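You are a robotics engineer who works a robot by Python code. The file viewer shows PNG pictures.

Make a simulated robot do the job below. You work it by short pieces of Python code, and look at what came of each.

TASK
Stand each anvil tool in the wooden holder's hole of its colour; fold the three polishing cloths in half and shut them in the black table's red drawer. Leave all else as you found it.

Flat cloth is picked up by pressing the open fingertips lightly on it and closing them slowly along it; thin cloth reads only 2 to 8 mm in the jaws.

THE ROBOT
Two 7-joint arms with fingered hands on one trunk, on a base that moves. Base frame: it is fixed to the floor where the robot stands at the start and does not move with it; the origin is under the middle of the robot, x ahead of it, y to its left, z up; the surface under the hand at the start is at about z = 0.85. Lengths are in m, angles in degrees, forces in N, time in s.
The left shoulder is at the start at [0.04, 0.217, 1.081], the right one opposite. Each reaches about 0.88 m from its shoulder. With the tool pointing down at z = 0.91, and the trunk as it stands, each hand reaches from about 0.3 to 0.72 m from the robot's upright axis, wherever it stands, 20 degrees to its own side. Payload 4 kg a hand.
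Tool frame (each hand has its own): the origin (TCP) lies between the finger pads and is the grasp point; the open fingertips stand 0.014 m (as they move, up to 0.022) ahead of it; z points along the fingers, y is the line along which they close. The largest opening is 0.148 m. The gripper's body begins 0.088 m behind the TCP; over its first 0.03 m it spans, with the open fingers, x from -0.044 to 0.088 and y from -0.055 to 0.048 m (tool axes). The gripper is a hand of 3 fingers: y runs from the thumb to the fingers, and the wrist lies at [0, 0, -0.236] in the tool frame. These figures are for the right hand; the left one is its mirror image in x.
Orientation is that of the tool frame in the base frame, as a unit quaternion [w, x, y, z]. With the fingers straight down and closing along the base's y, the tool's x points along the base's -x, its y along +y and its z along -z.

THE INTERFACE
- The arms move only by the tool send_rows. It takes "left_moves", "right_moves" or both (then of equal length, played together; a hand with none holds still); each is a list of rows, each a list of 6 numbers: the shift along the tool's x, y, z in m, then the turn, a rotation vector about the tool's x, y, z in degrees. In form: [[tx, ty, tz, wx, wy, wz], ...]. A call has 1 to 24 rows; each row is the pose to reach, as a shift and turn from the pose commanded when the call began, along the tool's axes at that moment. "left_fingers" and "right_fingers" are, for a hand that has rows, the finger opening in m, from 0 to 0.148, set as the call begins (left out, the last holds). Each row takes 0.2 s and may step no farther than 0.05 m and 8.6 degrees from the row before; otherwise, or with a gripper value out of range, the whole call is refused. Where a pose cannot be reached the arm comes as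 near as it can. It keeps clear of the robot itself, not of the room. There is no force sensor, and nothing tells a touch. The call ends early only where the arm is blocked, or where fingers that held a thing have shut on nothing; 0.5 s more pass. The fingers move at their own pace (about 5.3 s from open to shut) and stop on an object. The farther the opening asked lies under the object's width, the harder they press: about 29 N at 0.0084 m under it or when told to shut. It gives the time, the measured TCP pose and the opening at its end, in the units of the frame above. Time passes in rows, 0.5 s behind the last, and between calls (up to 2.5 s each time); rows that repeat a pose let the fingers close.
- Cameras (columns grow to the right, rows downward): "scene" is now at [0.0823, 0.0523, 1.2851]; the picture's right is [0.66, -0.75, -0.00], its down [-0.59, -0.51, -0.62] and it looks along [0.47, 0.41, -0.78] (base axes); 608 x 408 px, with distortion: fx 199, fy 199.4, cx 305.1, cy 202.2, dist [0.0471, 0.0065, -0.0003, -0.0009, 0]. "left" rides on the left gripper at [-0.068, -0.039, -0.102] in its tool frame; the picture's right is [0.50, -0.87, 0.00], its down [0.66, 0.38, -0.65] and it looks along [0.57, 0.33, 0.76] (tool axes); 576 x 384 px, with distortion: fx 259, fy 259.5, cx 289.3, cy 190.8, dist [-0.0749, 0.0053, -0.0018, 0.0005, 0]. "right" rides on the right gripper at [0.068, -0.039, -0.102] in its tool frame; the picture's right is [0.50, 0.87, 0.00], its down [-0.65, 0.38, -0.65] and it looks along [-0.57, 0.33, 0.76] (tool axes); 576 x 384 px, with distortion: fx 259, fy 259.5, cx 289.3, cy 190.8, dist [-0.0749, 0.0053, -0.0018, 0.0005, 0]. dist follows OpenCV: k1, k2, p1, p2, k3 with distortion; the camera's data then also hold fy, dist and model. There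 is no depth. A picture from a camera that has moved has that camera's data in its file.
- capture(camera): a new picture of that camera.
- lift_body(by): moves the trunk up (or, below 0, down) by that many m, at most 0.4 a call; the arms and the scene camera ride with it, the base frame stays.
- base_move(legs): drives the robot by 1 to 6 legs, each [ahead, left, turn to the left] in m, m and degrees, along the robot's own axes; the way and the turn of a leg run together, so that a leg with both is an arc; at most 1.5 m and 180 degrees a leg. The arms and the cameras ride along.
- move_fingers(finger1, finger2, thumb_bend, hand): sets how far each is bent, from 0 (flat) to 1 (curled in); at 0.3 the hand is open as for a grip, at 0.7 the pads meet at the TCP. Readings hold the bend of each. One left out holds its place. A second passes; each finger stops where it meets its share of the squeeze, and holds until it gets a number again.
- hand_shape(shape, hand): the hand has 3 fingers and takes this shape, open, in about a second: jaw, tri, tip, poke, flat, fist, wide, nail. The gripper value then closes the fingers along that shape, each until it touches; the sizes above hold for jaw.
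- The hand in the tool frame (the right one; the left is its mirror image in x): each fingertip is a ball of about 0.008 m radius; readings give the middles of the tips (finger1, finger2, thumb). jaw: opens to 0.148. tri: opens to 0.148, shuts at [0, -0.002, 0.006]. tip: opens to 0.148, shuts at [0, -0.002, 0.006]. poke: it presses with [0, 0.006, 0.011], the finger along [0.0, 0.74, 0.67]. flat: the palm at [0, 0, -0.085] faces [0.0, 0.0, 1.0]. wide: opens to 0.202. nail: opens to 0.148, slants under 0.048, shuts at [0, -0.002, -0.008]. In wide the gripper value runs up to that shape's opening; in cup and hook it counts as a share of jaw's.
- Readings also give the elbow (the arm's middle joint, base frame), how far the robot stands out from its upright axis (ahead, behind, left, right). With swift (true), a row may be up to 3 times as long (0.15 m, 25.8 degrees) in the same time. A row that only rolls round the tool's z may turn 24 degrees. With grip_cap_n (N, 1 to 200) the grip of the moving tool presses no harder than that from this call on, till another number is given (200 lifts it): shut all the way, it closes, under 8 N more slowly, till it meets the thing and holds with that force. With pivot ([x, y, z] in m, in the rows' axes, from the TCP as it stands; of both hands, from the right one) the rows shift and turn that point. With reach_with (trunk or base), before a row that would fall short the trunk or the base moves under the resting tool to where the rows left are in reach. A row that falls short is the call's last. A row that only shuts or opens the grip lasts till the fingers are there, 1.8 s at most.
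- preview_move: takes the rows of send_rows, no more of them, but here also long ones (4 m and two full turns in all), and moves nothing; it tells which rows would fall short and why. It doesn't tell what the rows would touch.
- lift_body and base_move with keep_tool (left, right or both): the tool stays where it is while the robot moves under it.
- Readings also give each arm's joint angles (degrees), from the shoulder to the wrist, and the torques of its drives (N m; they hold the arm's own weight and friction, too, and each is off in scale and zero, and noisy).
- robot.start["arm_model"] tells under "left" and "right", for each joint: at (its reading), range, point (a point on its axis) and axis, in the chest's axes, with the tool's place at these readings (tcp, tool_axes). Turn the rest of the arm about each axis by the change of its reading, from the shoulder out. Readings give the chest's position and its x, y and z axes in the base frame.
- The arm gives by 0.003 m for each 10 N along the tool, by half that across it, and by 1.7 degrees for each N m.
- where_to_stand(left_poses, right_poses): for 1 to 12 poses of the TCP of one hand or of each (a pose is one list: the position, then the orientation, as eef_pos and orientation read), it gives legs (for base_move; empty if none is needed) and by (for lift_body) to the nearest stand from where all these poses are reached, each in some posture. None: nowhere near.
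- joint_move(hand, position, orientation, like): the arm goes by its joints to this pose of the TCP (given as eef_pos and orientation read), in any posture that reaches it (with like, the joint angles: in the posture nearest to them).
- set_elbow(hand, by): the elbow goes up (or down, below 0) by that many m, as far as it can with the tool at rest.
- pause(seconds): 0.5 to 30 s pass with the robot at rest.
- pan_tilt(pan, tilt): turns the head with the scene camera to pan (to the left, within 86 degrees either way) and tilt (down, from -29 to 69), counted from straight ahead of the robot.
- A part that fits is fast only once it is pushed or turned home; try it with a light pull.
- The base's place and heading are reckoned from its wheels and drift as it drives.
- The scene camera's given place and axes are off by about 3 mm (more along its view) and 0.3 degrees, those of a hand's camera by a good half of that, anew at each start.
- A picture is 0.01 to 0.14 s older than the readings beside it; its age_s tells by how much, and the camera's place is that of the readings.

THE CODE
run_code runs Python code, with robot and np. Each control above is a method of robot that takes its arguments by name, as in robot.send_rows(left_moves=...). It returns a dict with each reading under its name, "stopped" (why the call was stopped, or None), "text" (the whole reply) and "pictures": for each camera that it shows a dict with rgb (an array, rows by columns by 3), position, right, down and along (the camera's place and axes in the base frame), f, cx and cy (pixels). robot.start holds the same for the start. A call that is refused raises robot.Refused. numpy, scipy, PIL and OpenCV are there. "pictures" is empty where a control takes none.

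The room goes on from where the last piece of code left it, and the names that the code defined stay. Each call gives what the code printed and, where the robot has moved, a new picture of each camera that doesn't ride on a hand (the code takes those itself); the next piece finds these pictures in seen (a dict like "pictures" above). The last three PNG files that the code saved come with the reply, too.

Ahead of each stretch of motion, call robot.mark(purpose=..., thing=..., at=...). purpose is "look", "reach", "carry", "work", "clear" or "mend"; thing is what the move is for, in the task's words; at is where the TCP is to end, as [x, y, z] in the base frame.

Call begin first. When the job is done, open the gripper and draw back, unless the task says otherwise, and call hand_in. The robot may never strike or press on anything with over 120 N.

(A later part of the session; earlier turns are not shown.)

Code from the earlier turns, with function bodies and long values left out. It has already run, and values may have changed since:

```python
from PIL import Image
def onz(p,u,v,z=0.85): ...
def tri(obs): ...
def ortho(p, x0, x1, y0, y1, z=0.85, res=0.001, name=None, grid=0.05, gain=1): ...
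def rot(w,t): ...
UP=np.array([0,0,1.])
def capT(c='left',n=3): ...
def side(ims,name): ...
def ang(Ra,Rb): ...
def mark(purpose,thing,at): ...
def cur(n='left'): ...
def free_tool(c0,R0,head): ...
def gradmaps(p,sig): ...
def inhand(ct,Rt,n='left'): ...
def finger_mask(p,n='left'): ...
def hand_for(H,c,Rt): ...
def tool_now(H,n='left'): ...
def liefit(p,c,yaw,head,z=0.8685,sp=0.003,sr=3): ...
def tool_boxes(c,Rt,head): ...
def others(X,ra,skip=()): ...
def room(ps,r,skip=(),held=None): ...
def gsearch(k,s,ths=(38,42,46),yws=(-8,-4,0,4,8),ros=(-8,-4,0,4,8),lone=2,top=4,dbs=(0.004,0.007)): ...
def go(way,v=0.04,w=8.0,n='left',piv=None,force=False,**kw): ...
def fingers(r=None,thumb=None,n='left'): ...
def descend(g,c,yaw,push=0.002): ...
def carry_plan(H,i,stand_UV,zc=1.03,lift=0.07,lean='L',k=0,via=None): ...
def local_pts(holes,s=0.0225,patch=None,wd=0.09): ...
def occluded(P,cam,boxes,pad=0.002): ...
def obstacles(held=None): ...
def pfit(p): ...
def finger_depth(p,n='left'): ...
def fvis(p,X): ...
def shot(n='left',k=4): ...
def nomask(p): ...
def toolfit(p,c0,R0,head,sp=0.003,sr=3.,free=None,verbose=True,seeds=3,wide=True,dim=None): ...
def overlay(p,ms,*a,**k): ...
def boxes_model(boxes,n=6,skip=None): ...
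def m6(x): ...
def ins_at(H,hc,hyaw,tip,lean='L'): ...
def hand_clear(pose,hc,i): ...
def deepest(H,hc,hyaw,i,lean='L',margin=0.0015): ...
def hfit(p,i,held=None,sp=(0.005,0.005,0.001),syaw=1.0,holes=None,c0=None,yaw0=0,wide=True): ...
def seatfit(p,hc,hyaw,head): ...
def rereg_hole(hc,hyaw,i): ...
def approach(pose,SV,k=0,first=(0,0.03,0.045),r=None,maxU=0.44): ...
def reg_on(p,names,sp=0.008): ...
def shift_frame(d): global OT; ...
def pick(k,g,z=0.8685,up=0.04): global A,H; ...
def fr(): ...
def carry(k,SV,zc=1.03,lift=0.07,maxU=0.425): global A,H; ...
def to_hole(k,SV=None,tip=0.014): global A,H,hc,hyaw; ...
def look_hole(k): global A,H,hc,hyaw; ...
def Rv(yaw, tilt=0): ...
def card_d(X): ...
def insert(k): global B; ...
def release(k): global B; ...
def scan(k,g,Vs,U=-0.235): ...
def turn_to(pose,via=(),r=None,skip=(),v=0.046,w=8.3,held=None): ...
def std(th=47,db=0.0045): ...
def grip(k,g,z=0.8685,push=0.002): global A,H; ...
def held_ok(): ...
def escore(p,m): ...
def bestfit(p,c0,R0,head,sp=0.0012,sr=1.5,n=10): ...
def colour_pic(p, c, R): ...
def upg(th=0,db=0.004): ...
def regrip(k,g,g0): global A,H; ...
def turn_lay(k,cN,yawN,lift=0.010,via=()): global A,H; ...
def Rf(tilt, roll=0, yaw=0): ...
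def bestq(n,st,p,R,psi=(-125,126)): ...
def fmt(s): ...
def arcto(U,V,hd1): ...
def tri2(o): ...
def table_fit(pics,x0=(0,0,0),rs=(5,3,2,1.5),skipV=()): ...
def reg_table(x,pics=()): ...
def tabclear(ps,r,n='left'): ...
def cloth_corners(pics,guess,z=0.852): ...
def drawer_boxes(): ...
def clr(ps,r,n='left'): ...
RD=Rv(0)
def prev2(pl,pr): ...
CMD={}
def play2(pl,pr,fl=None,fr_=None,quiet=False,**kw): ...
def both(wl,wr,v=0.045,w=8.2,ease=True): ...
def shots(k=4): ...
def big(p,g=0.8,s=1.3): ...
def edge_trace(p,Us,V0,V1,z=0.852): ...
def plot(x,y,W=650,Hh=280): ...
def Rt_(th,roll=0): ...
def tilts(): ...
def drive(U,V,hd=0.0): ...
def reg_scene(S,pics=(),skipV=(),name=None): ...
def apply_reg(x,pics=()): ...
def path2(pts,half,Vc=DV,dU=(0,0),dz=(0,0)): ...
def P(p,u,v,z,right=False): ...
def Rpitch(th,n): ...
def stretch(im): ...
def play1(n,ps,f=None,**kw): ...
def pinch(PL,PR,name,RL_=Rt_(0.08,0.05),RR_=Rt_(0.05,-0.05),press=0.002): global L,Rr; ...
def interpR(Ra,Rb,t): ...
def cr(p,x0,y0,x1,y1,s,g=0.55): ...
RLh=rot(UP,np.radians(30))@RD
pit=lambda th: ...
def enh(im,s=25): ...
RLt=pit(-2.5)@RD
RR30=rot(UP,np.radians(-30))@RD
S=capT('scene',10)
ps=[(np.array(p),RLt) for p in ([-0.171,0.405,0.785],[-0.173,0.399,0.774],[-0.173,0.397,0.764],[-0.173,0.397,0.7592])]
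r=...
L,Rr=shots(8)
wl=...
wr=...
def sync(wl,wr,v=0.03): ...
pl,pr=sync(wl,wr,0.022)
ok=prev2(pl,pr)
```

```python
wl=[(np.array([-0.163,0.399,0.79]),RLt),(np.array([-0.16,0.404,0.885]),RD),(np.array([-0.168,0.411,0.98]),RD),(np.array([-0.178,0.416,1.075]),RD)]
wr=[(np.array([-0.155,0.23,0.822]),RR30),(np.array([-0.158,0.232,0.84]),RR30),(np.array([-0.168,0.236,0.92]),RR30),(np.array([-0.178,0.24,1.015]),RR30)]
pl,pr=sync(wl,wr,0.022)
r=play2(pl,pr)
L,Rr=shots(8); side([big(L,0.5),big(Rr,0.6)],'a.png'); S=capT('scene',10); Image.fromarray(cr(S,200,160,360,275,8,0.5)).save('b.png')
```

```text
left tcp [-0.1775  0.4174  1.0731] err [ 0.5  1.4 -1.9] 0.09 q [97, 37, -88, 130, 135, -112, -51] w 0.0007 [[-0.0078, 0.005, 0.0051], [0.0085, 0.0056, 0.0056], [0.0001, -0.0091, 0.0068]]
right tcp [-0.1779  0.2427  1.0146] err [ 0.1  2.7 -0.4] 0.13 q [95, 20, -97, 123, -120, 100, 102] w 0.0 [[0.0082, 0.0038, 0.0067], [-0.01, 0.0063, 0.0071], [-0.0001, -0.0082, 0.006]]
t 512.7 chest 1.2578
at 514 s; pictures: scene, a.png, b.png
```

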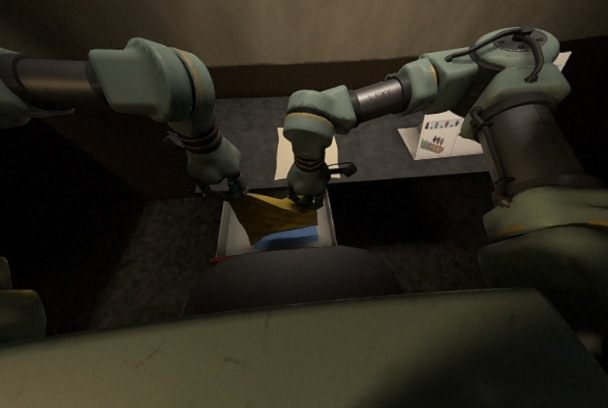

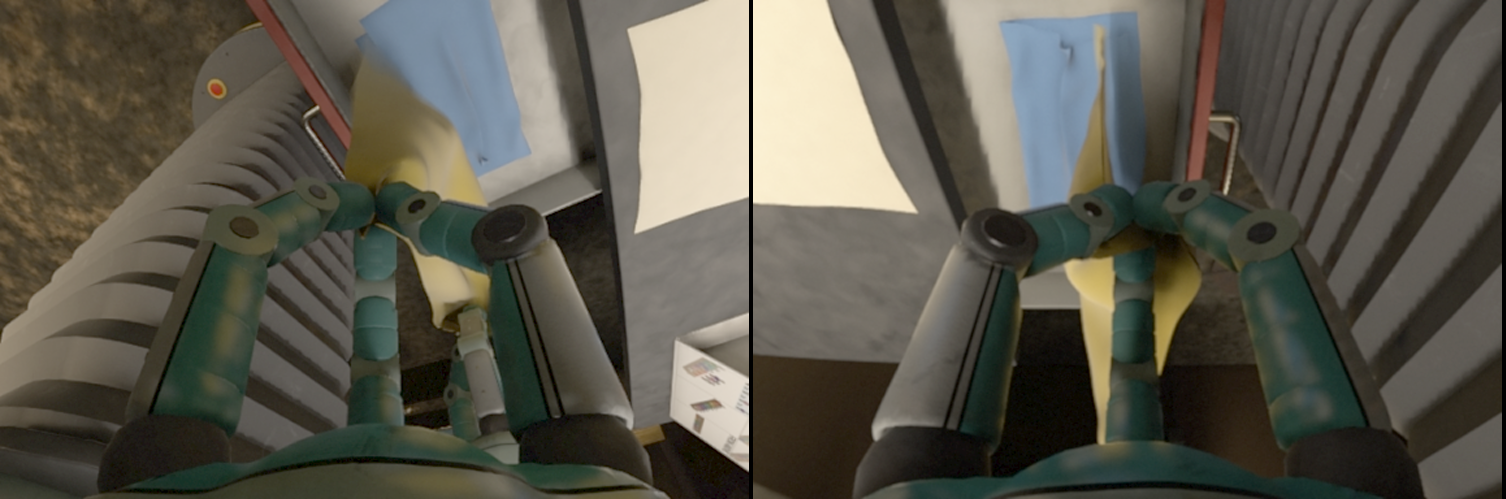

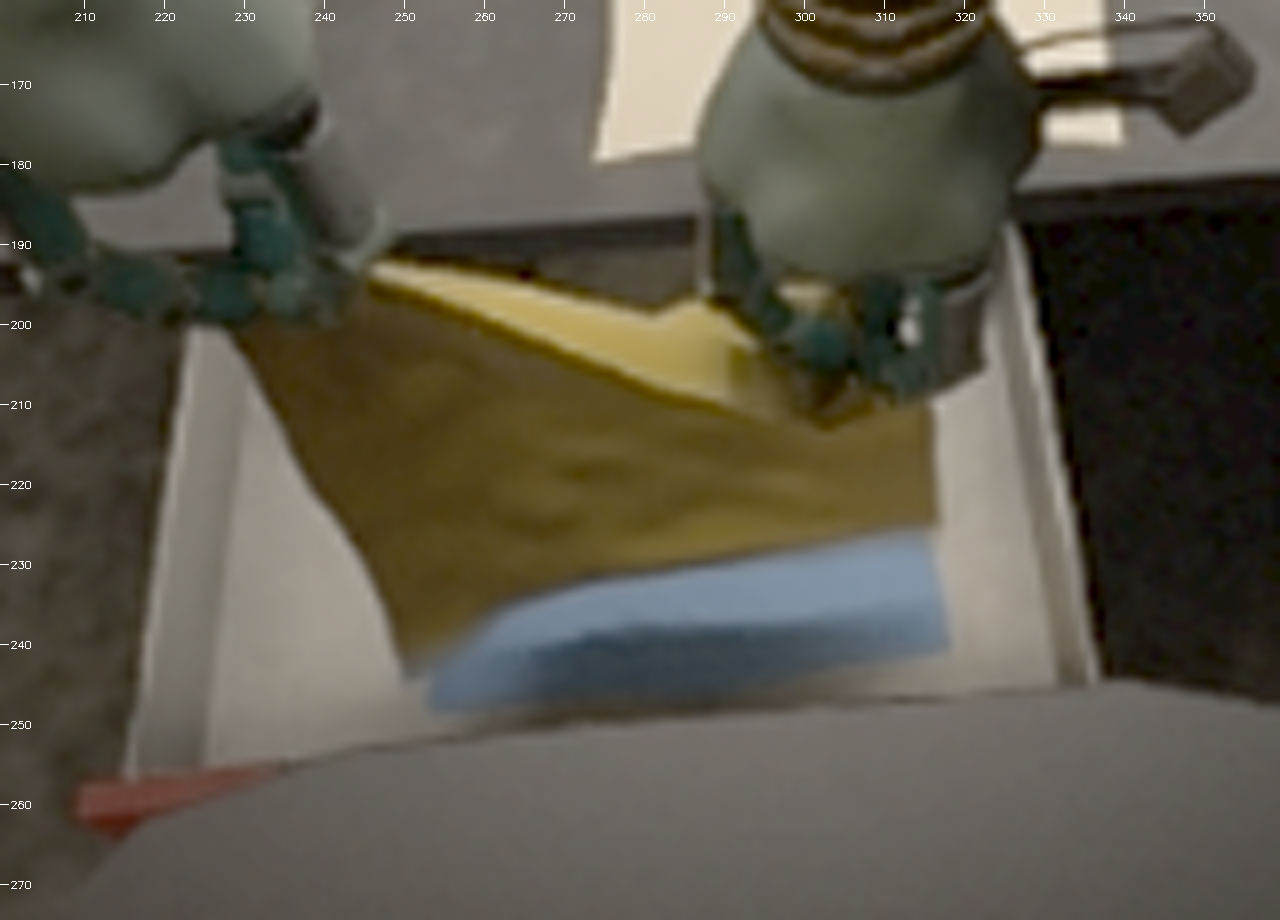

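```python
L,Rr=shots(6); S=capT('scene',8)
side([enh(cr(L,250,10,400,260,4,0.5)),enh(cr(Rr,220,5,370,255,4,0.7))],'a.png'); Image.fromarray(cr(S,215,185,335,260,10,0.5)).save('b.png')
```

```text
at 514 s; pictures: a.png, b.png
```

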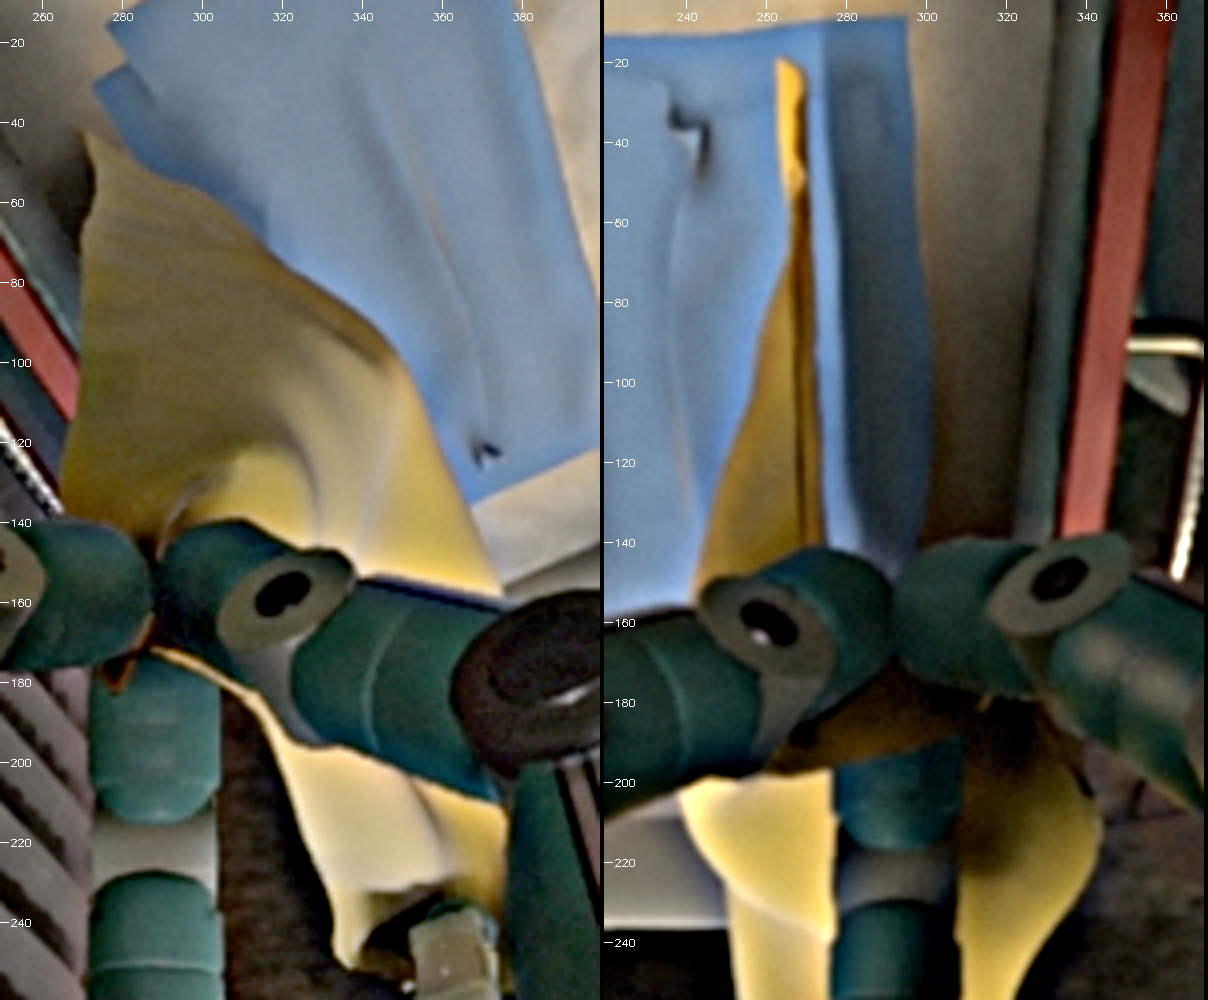

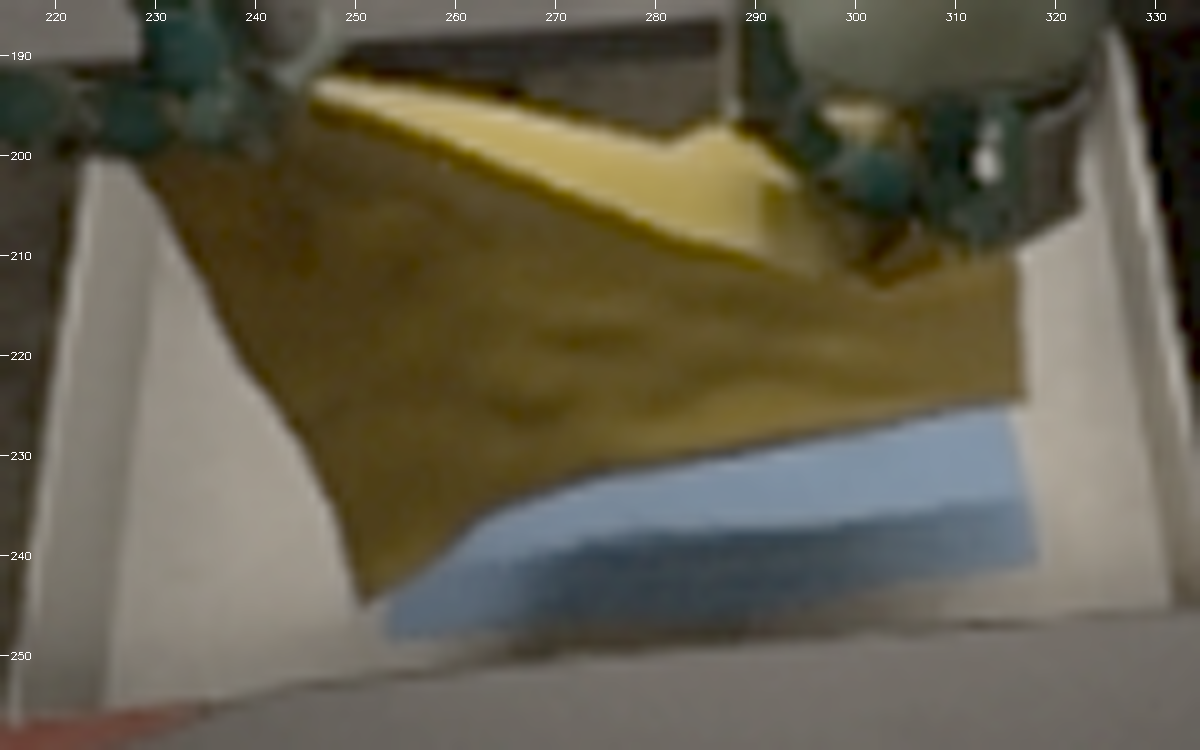

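```python
print('botL',tri([(L,269,42),(S,251,245)])); print('botR',tri([(Rr,263,19),(S,317,224.5)]))
print('top edge tip near right',tri([(L,334,247),(S,302.5,213)]),tri([(Rr,343,212),(S,302.5,213)]))
print(cur('left')[0],cur('right')[0])
```

```text
botL (array([-0.19740022,  0.4388213 ,  0.79726301]), [0.0025, 0.0025])
botR (array([-0.14833573,  0.20389961,  0.80318713]), [0.0051, 0.0051])
top edge tip near right (array([-0.20814042,  0.26435142,  1.00881524]), [0.0018, 0.0018]) (array([-0.20926595,  0.26470952,  1.01723213]), [0.0019, 0.0019])
[-0.17574205  0.41791716  1.07324946] [-0.1779658   0.24221585  1.01615798]
at 514 s; pictures: none, as the robot has not moved
```

```python
mark('work','yellow polishing cloth',[-0.065,0.33,0.86])
VL,VR=0.419,0.243
A=[((-0.182,1.035),(-0.206,0.972)),((-0.18,1.014),(-0.208,0.951)),((-0.157,0.997),(-0.183,0.934)),((-0.127,0.97),(-0.148,0.907)),((-0.097,0.935),(-0.112,0.872))]
wl=[(np.array([a[0],VL,a[1]]),RD) for a,b in A]; wr=[(np.array([b[0],VR,b[1]]),RR30) for a,b in A]
pl,pr=sync(wl,wr,0.017); ok=prev2(pl,pr); print(len(pl),ok,max(np.linalg.norm(a[0]-b[0]) for a,b in zip(pl,pr)))
if 'every' in ok:
    r=play2(pl,pr)
    L,Rr=shots(8); side([big(L,0.5),big(Rr,0.6)],'a.png'); S=capT('scene',10); Image.fromarray(cr(S,215,185,335,260,10,0.5)).save('b.png')
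```

```text
14 every row is in reach 0.1890211628363343
left tcp [-0.0957  0.4207  0.9329] err [ 1.3  1.7 -2.1] 0.42 q [75, 34, -86, 111, 112, -110, -69] w 0.0 [[-0.0073, 0.0039, 0.005], [0.0105, 0.006, 0.0058], [-0.0002, -0.0084, 0.0061]]
right tcp [-0.1103  0.2454  0.8713] err [ 1.7  2.4 -0.7] 0.13 q [81, 18, -106, 103, -129, 88, 92] w 0.0 [[0.0064, 0.0052, 0.006], [-0.011, 0.0062, 0.0074], [-0.0001, -0.0082, 0.006]]
t 517.1 chest 1.2583
at 517 s; pictures: scene, a.png, b.png
```

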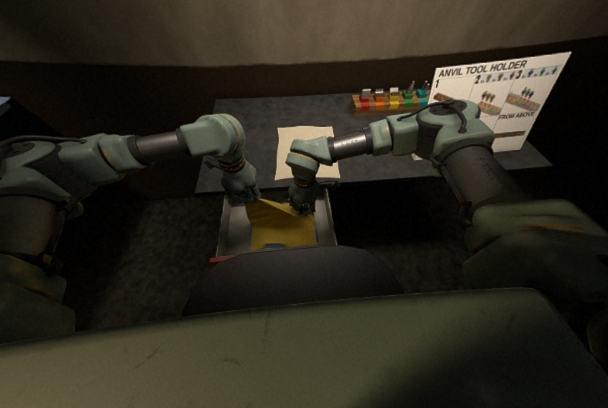

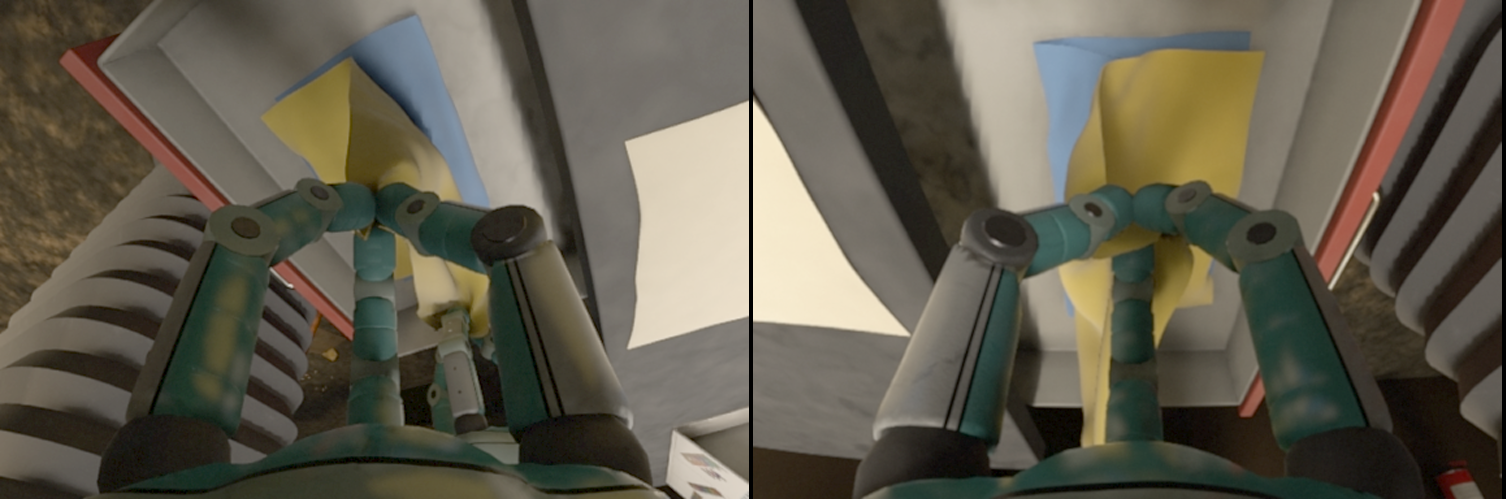

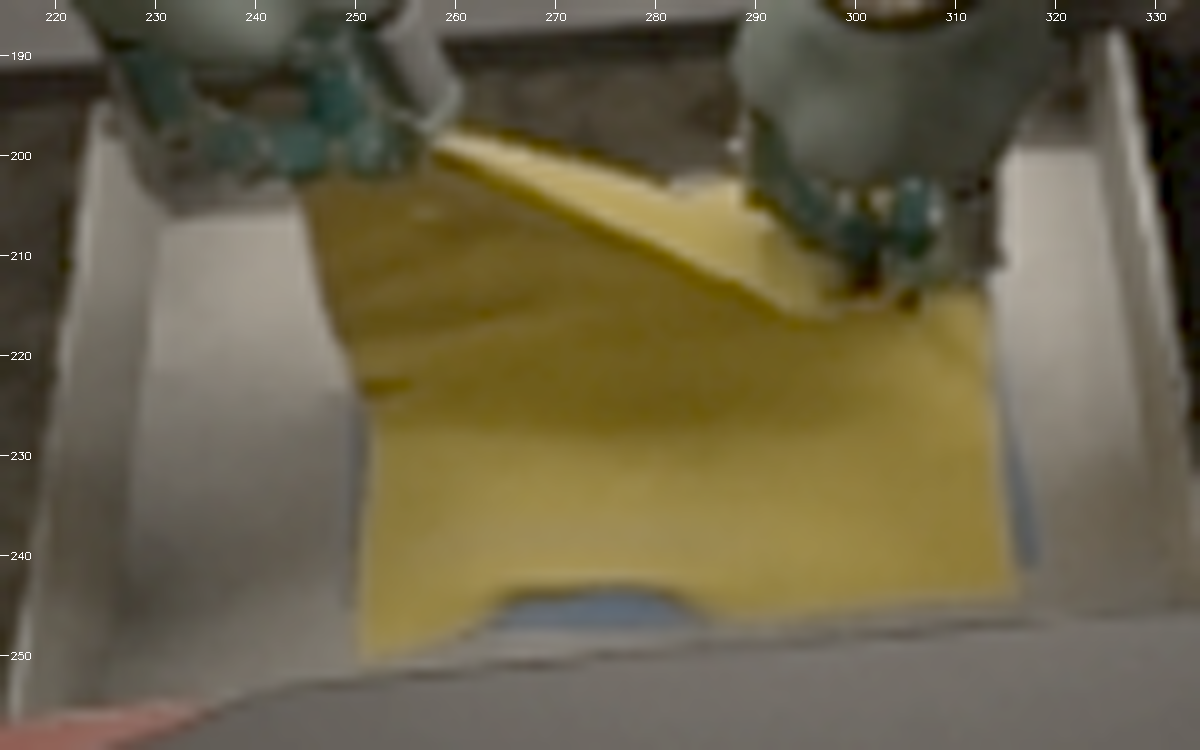

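```python
cL=onz(L,202,91,0.741); cR=onz(Rr,392,40,0.741); print(cL.round(4),cR.round(4),np.linalg.norm(cL-cR),'footL',onz(L,270,44,0.75).round(3),'footR',onz(Rr,268,50,0.75).round(3))
A=[((-0.072,0.905),(-0.082,0.842)),((-0.052,0.883),(-0.062,0.82))]
wl=[(np.array([a[0],VL+0.002,a[1]]),RD) for a,b in A]; wr=[(np.array([b[0],VR,b[1]]),RR30) for a,b in A]
pl,pr=sync(wl,wr,0.017); print(clr(pl,0.008,'left'),clr(pr,0.008,'right'))
r=play2(pl,pr)
L,Rr=shots(8); side([big(L,0.5),big(Rr,0.6)],'a.png'); S=capT('scene',10); Image.fromarray(cr(S,215,185,335,260,10,0.5)).save('b.png')
```

```text
[-0.1965  0.4467  0.741 ] [-0.1953  0.2069  0.741 ] 0.23980933412534058 footL [-0.101  0.449  0.75 ] footR [-0.095  0.214  0.75 ]
{'panel': 166, 'wallL': 126, 'wallR': 254, 'floor': 131, 'table': 40, 'card': 601} {'panel': 113, 'wallL': 258, 'wallR': 77, 'floor': 68, 'table': 17, 'card': 381}
left tcp [-0.0512  0.4222  0.8806] err [ 0.8  1.2 -2.4] 0.34 q [68, 31, -83, 97, 105, -106, -81] w 0.0 [[-0.0073, 0.0039, 0.005], [0.0105, 0.006, 0.0058], [-0.0002, -0.0084, 0.0061]]
right tcp [-0.0606  0.2455  0.8196] err [ 1.4  2.5 -0.4] 0.13 q [76, 15, -107, 86, -127, 82, 82] w 0.0 [[0.0064, 0.0052, 0.006], [-0.011, 0.0062, 0.0074], [-0.0001, -0.0082, 0.006]]
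t 518.7 chest 1.2583
at 519 s; pictures: scene, a.png, b.png
```

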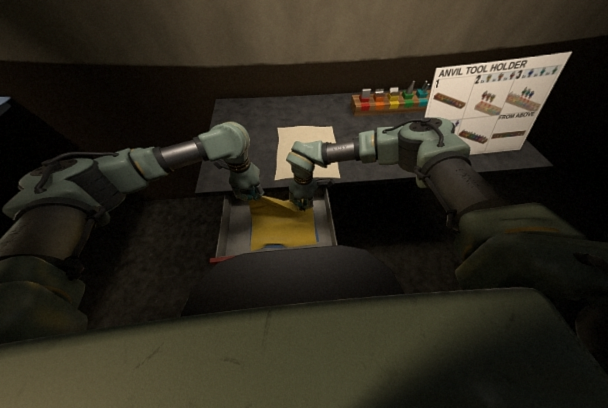

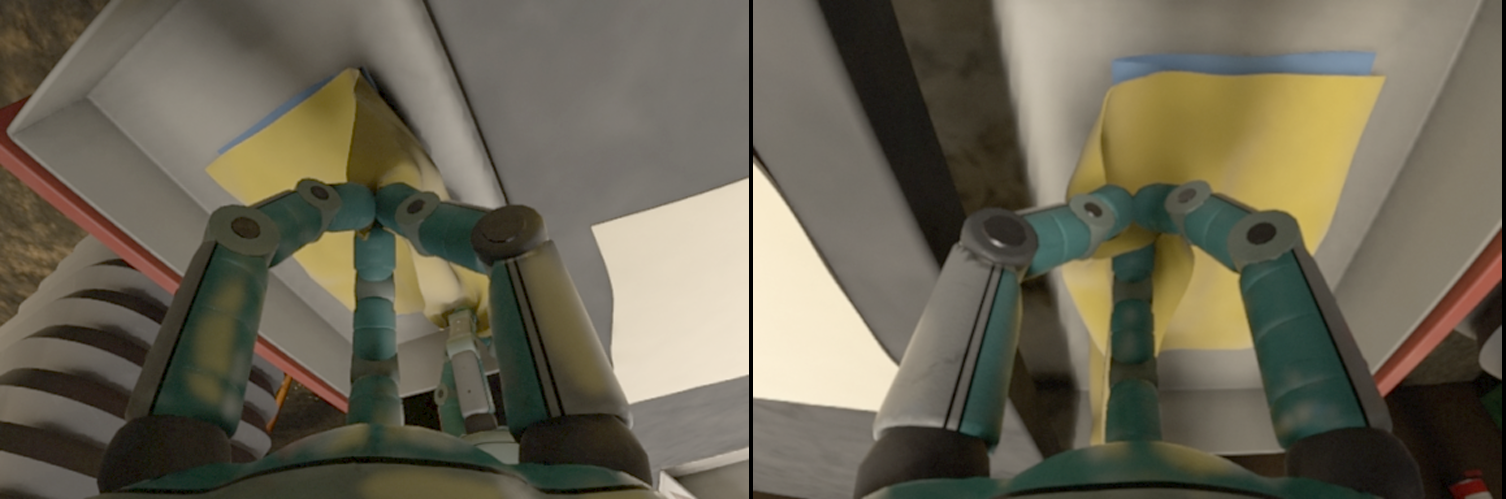

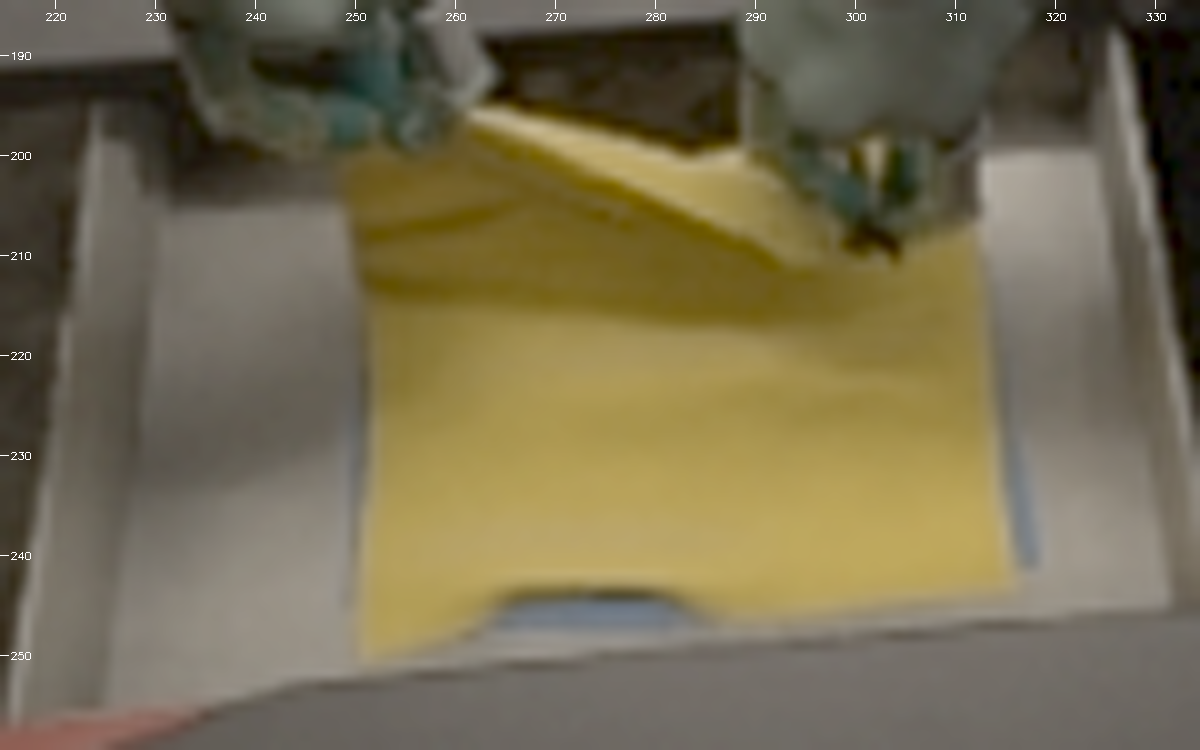

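```python
mark('work','yellow polishing cloth',[-0.186,0.424,0.762])
AL=[(-0.085,0.874,0.422,2),(-0.125,0.85,0.423,5),(-0.158,0.817,0.424,8),(-0.179,0.785,0.424,11),(-0.187,0.7645,0.424,12)]
AR=[(-0.081,0.817,0.241),(-0.105,0.807,0.238),(-0.128,0.793,0.235),(-0.145,0.778,0.232),(-0.154,0.767,0.231)]
wl=[(np.array([a[0],a[2],a[1]]),pit(a[3])@RD) for a in AL]; wr=[(np.array([b[0],b[2],b[1]]),RR30) for b in AR]
pl,pr=sync(wl,wr,0.02); print(len(pl),clr(pl,0.008,'left'),clr(pr,0.008,'right'),clr(pl[-1:],0.028,'left'),clr(pr[-1:],0.028,'right'),max(np.linalg.norm(a[0]-b[0]) for a,b in zip(pl,pr)))
ok=prev2(pl,pr); print(ok)
if 'every' in ok:
    r=play2(pl,pr)
    L,Rr=shots(8); side([big(L,0.5),big(Rr,0.6)],'a.png'); S=capT('scene',10); Image.fromarray(cr(S,215,185,335,260,10,0.5)).save('b.png')
```

```text
12 {'panel': 22, 'wallL': 58, 'wallR': 231, 'floor': 11, 'table': 47, 'card': 605} {'panel': 32, 'wallL': 258, 'wallR': 50, 'floor': 15, 'table': 26, 'card': 383} {'panel': 16, 'wallL': 58, 'wallR': 219, 'floor': 7, 'table': 107, 'card': 627} {'panel': 20, 'wallL': 251, 'wallR': 46, 'floor': 15, 'table': 97, 'card': 408} 0.1958168787413383
every row is in reach
left tcp [-0.1873  0.4255  0.7631] err [-0.3  1.5 -1.4] 0.27 q [52, 33, -88, 103, 98, -100, -79] w 0.0 [[-0.0073, 0.0039, 0.005], [0.0105, 0.006, 0.0058], [-0.0002, -0.0084, 0.0061]]
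right tcp [-0.1528  0.2334  0.7666] err [ 1.2  2.4 -0.4] 0.18 q [69, 18, -112, 101, -140, 80, 99] w 0.0 [[0.0064, 0.0052, 0.006], [-0.0098, 0.0071, 0.0085], [-0.0001, -0.0082, 0.006]]
t 521.7 chest 1.2578
at 522 s; pictures: scene, a.png, b.png
```

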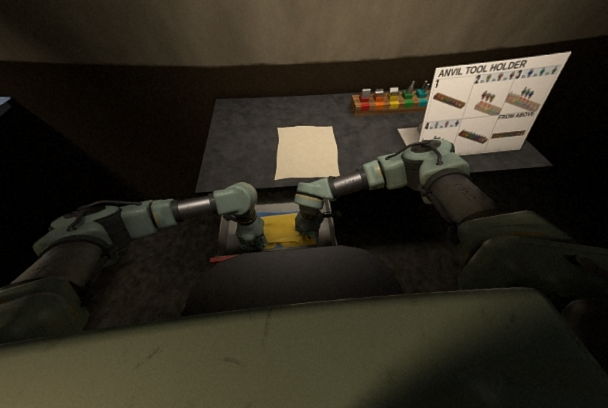

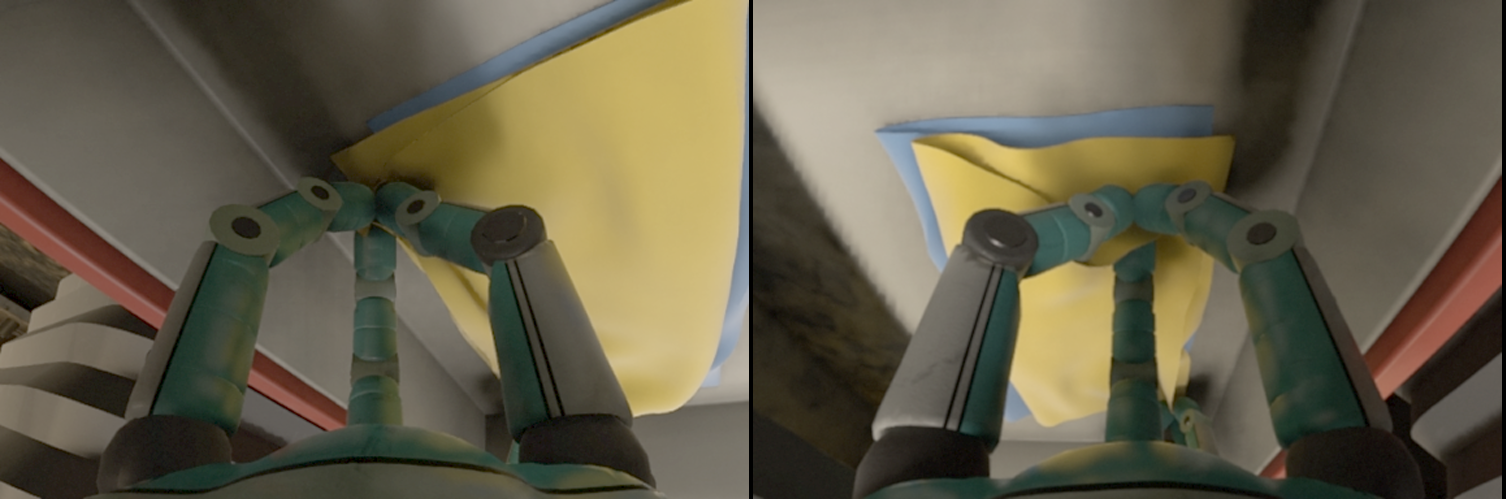

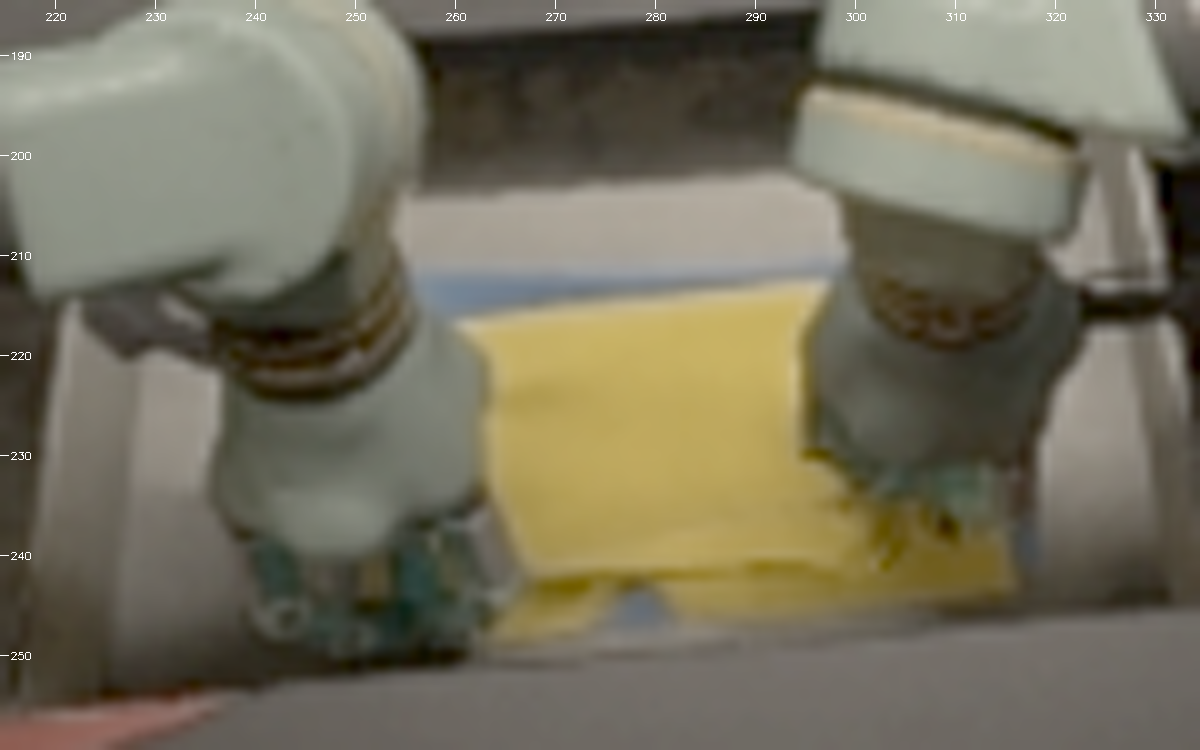

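```python
ql,Rl=CMD['left']; q=CMD['right'][0]
r=play2([(ql+[0,-0.001,0],Rl),(ql+[0,-0.002,-0.001],Rl)],[(q+[-0.006,-0.002,-0.001],RR30),(q+[-0.011,-0.004,-0.003],RR30)])
mark('clear','yellow polishing cloth',[-0.11,0.33,0.89])
ql=CMD['left'][0]; q=CMD['right'][0]
dz=[0,0,0.001,0.003,0.007,0.013,0.022,0.036,0.055,0.078,0.10,0.118,0.128]
pl=[(ql+[0.75*max(0,z-0.025),0,z],interpR(Rl,RLh,np.clip((i-5)/7,0,1))) for i,z in enumerate(dz)]
pr=[(q+[0.55*max(0,z-0.025),0,z],RR30) for z in dz]
print(clr(pl,0.03,'left'),clr(pr,0.03,'right'))
r=play2(pl,pr,fl=0.045,fr_=0.045)
S=capT('scene',8); L,Rr=shots(10)
a=ortho(L,-0.23,-0.01,0.32,0.50,0.748,0.0003,grid=0.02,gain=1.8); b=ortho(Rr,-0.23,-0.01,0.17,0.35,0.748,0.0003,grid=0.02,gain=1.3)
side([a,b],'c.png'); side([big(L,0.6),big(Rr,0.6)],'a.png'); Image.fromarray(cr(S,215,185,335,260,10,0.5)).save('b.png')
```

```text
left tcp [-0.1866  0.423   0.7619] err [ 0.4  1.  -1.6] 0.27 q [52, 33, -88, 102, 98, -100, -79] w 0.0 [[-0.0073, 0.0039, 0.005], [0.0105, 0.006, 0.0058], [-0.0002, -0.0084, 0.0061]]
right tcp [-0.1644  0.2292  0.7634] err [ 0.6  2.2 -0.6] 0.18 q [69, 19, -112, 103, -141, 80, 101] w 0.0 [[0.0064, 0.0052, 0.006], [-0.0107, 0.0061, 0.0083], [-0.0001, -0.0082, 0.006]]
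t 522.8 chest 1.2578
{'panel': 12, 'wallL': 59, 'wallR': 216, 'floor': 6, 'table': 77, 'card': 595} {'panel': 8, 'wallL': 253, 'wallR': 41, 'floor': 12, 'table': 76, 'card': 405}
left tcp [-0.1089  0.4233  0.8896] err [ 0.8  1.3 -1.9] 0.14 q [70, 35, -88, 111, 104, -105, -41] w 0.0479 [[-0.0269, 0.0154, 0.006], [0.0268, 0.0161, 0.0056], [-0.0001, -0.0307, 0.0051]]
right tcp [-0.1076  0.2294  0.8918] err [ 0.8  2.4 -0.2] 0.18 q [84, 20, -106, 105, -127, 88, 91] w 0.0457 [[0.0274, 0.0157, 0.006], [-0.0265, 0.0153, 0.0061], [0.0001, -0.0308, 0.0061]]
t 526.4 chest 1.259
at 526 s; pictures: scene, c.png, a.png, b.png
```

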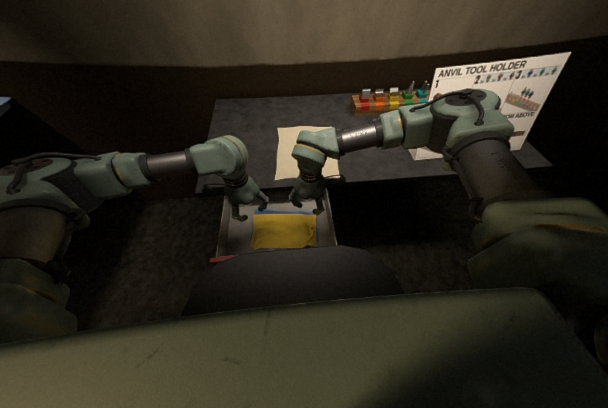

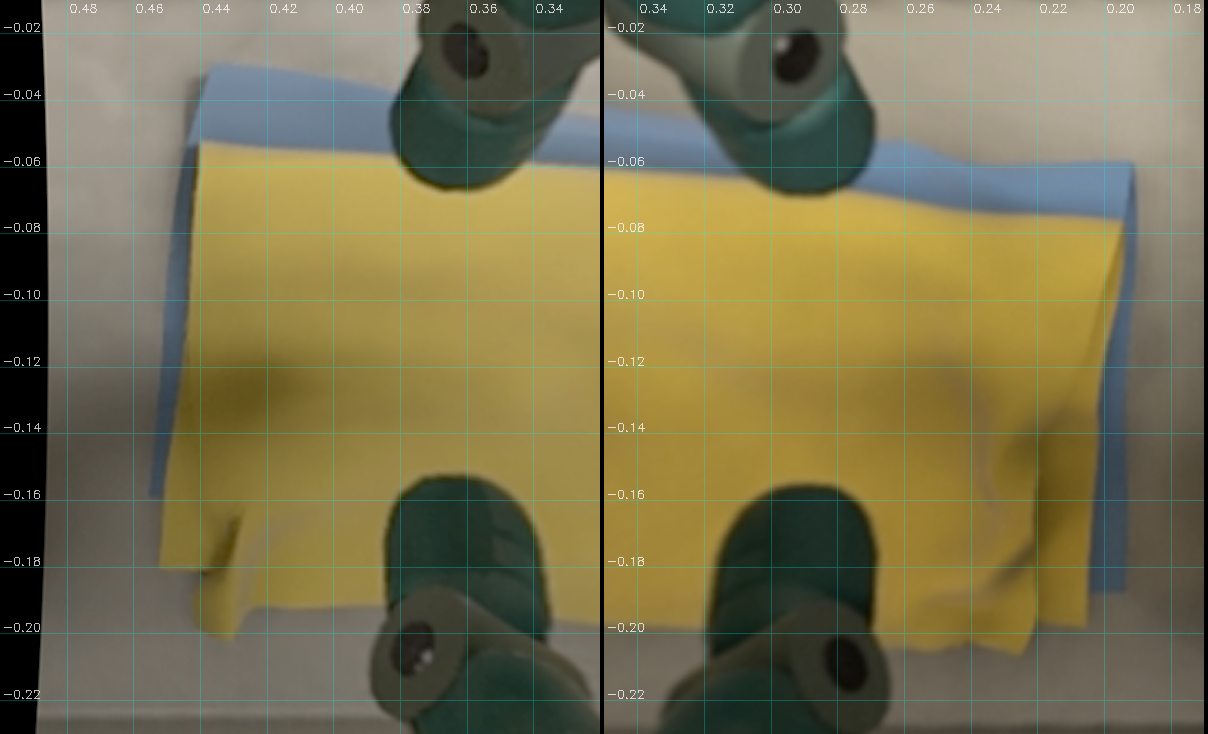

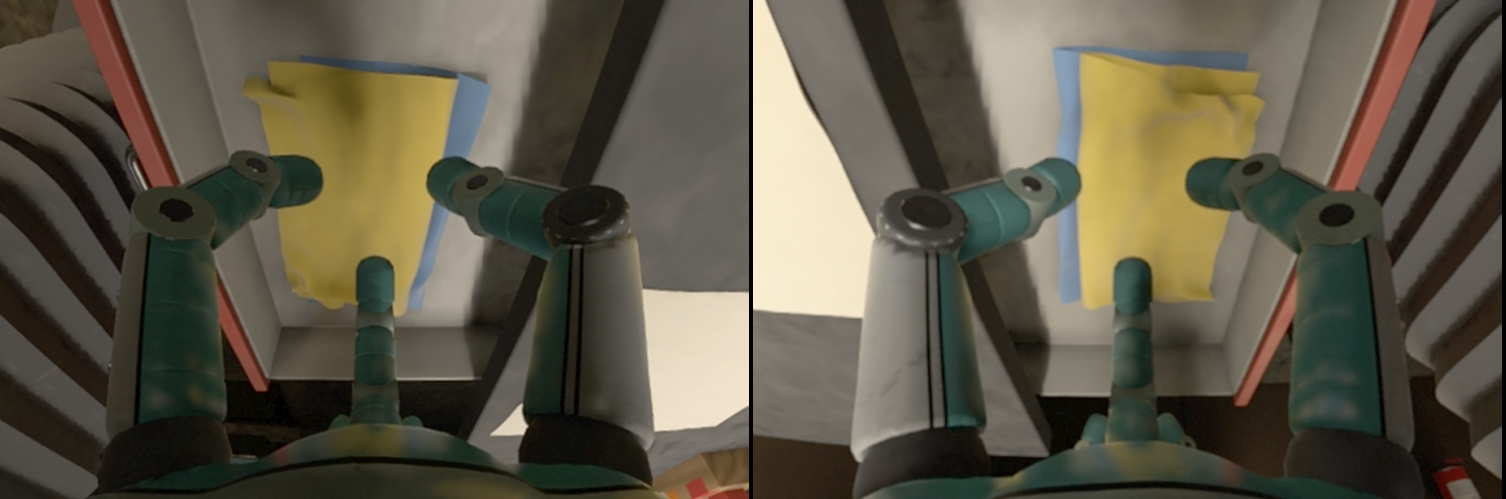

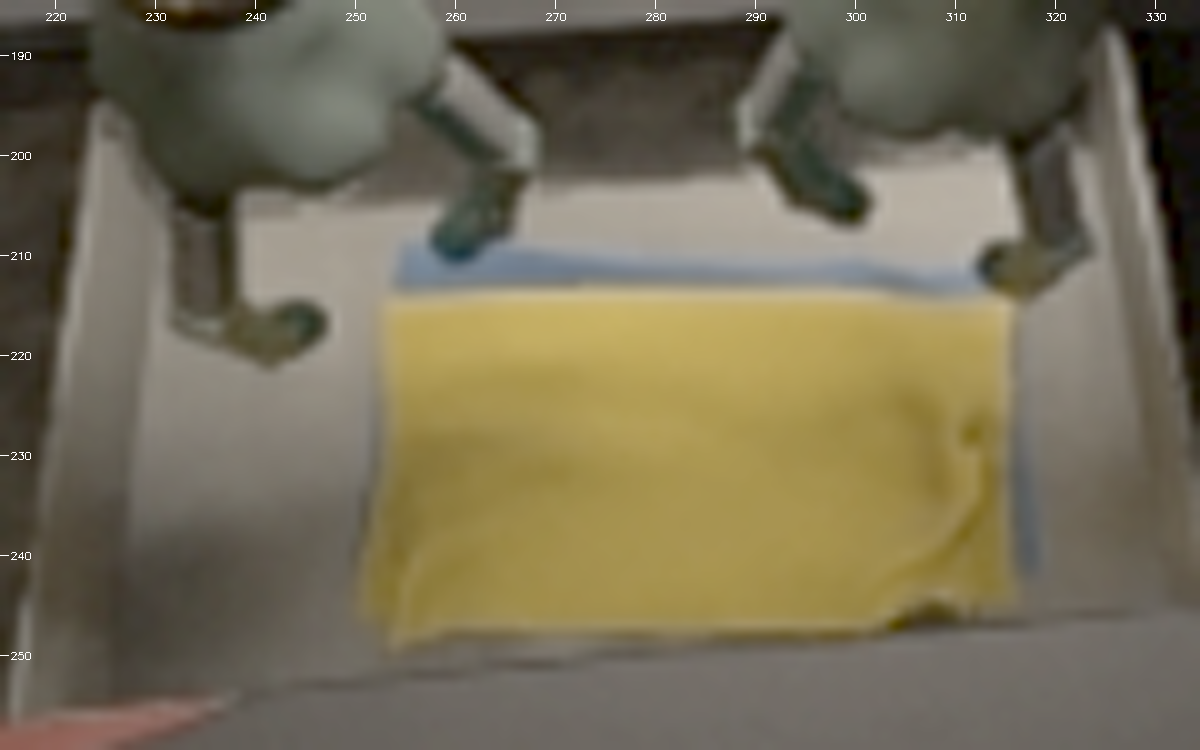

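```python
RLc=rot([1,0,0],np.radians(-1.1))@rot(UP,np.radians(28))@RD
RRc=rot([1,0,0],np.radians(1.1))@rot(UP,np.radians(-31))@RD
PLc=np.array([0.075,0.313,0.866]); PRc=np.array([0.068,0.125,0.866])
for nm,R,Pp in(('L',RLc,PLc),('R',RRc,PRc)):
    print(nm,[(R@np.array(t)+Pp).round(4).tolist() for t in([-0.0365,0.021,0.006],[0.0365,0.021,0.006],[0,-0.042,0.006])])
wl=[(np.array([-0.02,0.37,0.915]),RLc),(PLc+[0,0,0.03],RLc)]; wr=[(np.array([-0.02,0.18,0.915]),RRc),(PRc+[0,0,0.03],RRc)]
pl,pr=both(wl,wr,v=0.035)
print(len(pl),clr(pl,0.042,'left'),clr(pr,0.042,'right')); ok=prev2(pl+[(PLc,RLc)],pr+[(PRc,RRc)]); print(ok)
if 'every' in ok:
    mark('reach','cream polishing cloth',PLc)
    r=play2(pl,pr,fl=0.07,fr_=0.07); tilts()
    L,Rr=shots(8); side([big(L,0.8),big(Rr,0.9)],'a.png')
    a=ortho(L,-0.02,0.20,0.24,0.42,0.851,0.0003,grid=0.02,gain=1); b=ortho(Rr,-0.02,0.20,0.02,0.20,0.851,0.0003,grid=0.02,gain=1); side([a,b],'b.png')
```

```text
L [[0.0393, 0.3352, 0.8596], [0.0736, 0.2708, 0.8608], [0.1121, 0.3326, 0.8596]]
R [[0.0688, 0.1672, 0.8608], [0.0312, 0.1046, 0.8596], [0.104, 0.1035, 0.8596]]
8 {'panel': 116, 'wallL': 131, 'wallR': 142, 'floor': 143, 'table': 32, 'card': 445} {'panel': 117, 'wallL': 280, 'wallR': 79, 'floor': 144, 'table': 32, 'card': 241}
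every row is in reach
left tcp [0.0748 0.3131 0.893 ] err [-0.2  0.1 -3. ] 0.39 q [74, 2, -79, 46, 104, -103, -77] w 0.0709 [[-0.0364, 0.022, 0.0062], [0.0376, 0.0219, 0.0058], [-0.0003, -0.0431, 0.0048]]
right tcp [0.0695 0.1264 0.8956] err [ 1.5  1.4 -0.4] 0.25 q [84, 20, -105, 62, -111, 85, 48] w 0.0695 [[0.0373, 0.0214, 0.0061], [-0.0372, 0.0212, 0.0062], [-0.0002, -0.0425, 0.0061]]
t 529.3 chest 1.2592
left thumb-down 0.17 roll -1.01 z 0.893 J1 tq 19.16 | right thumb-down 0.01 roll 1.13 z 0.8956 J1 tq 19.05 |
at 529 s; pictures: scene, a.png, b.png
```

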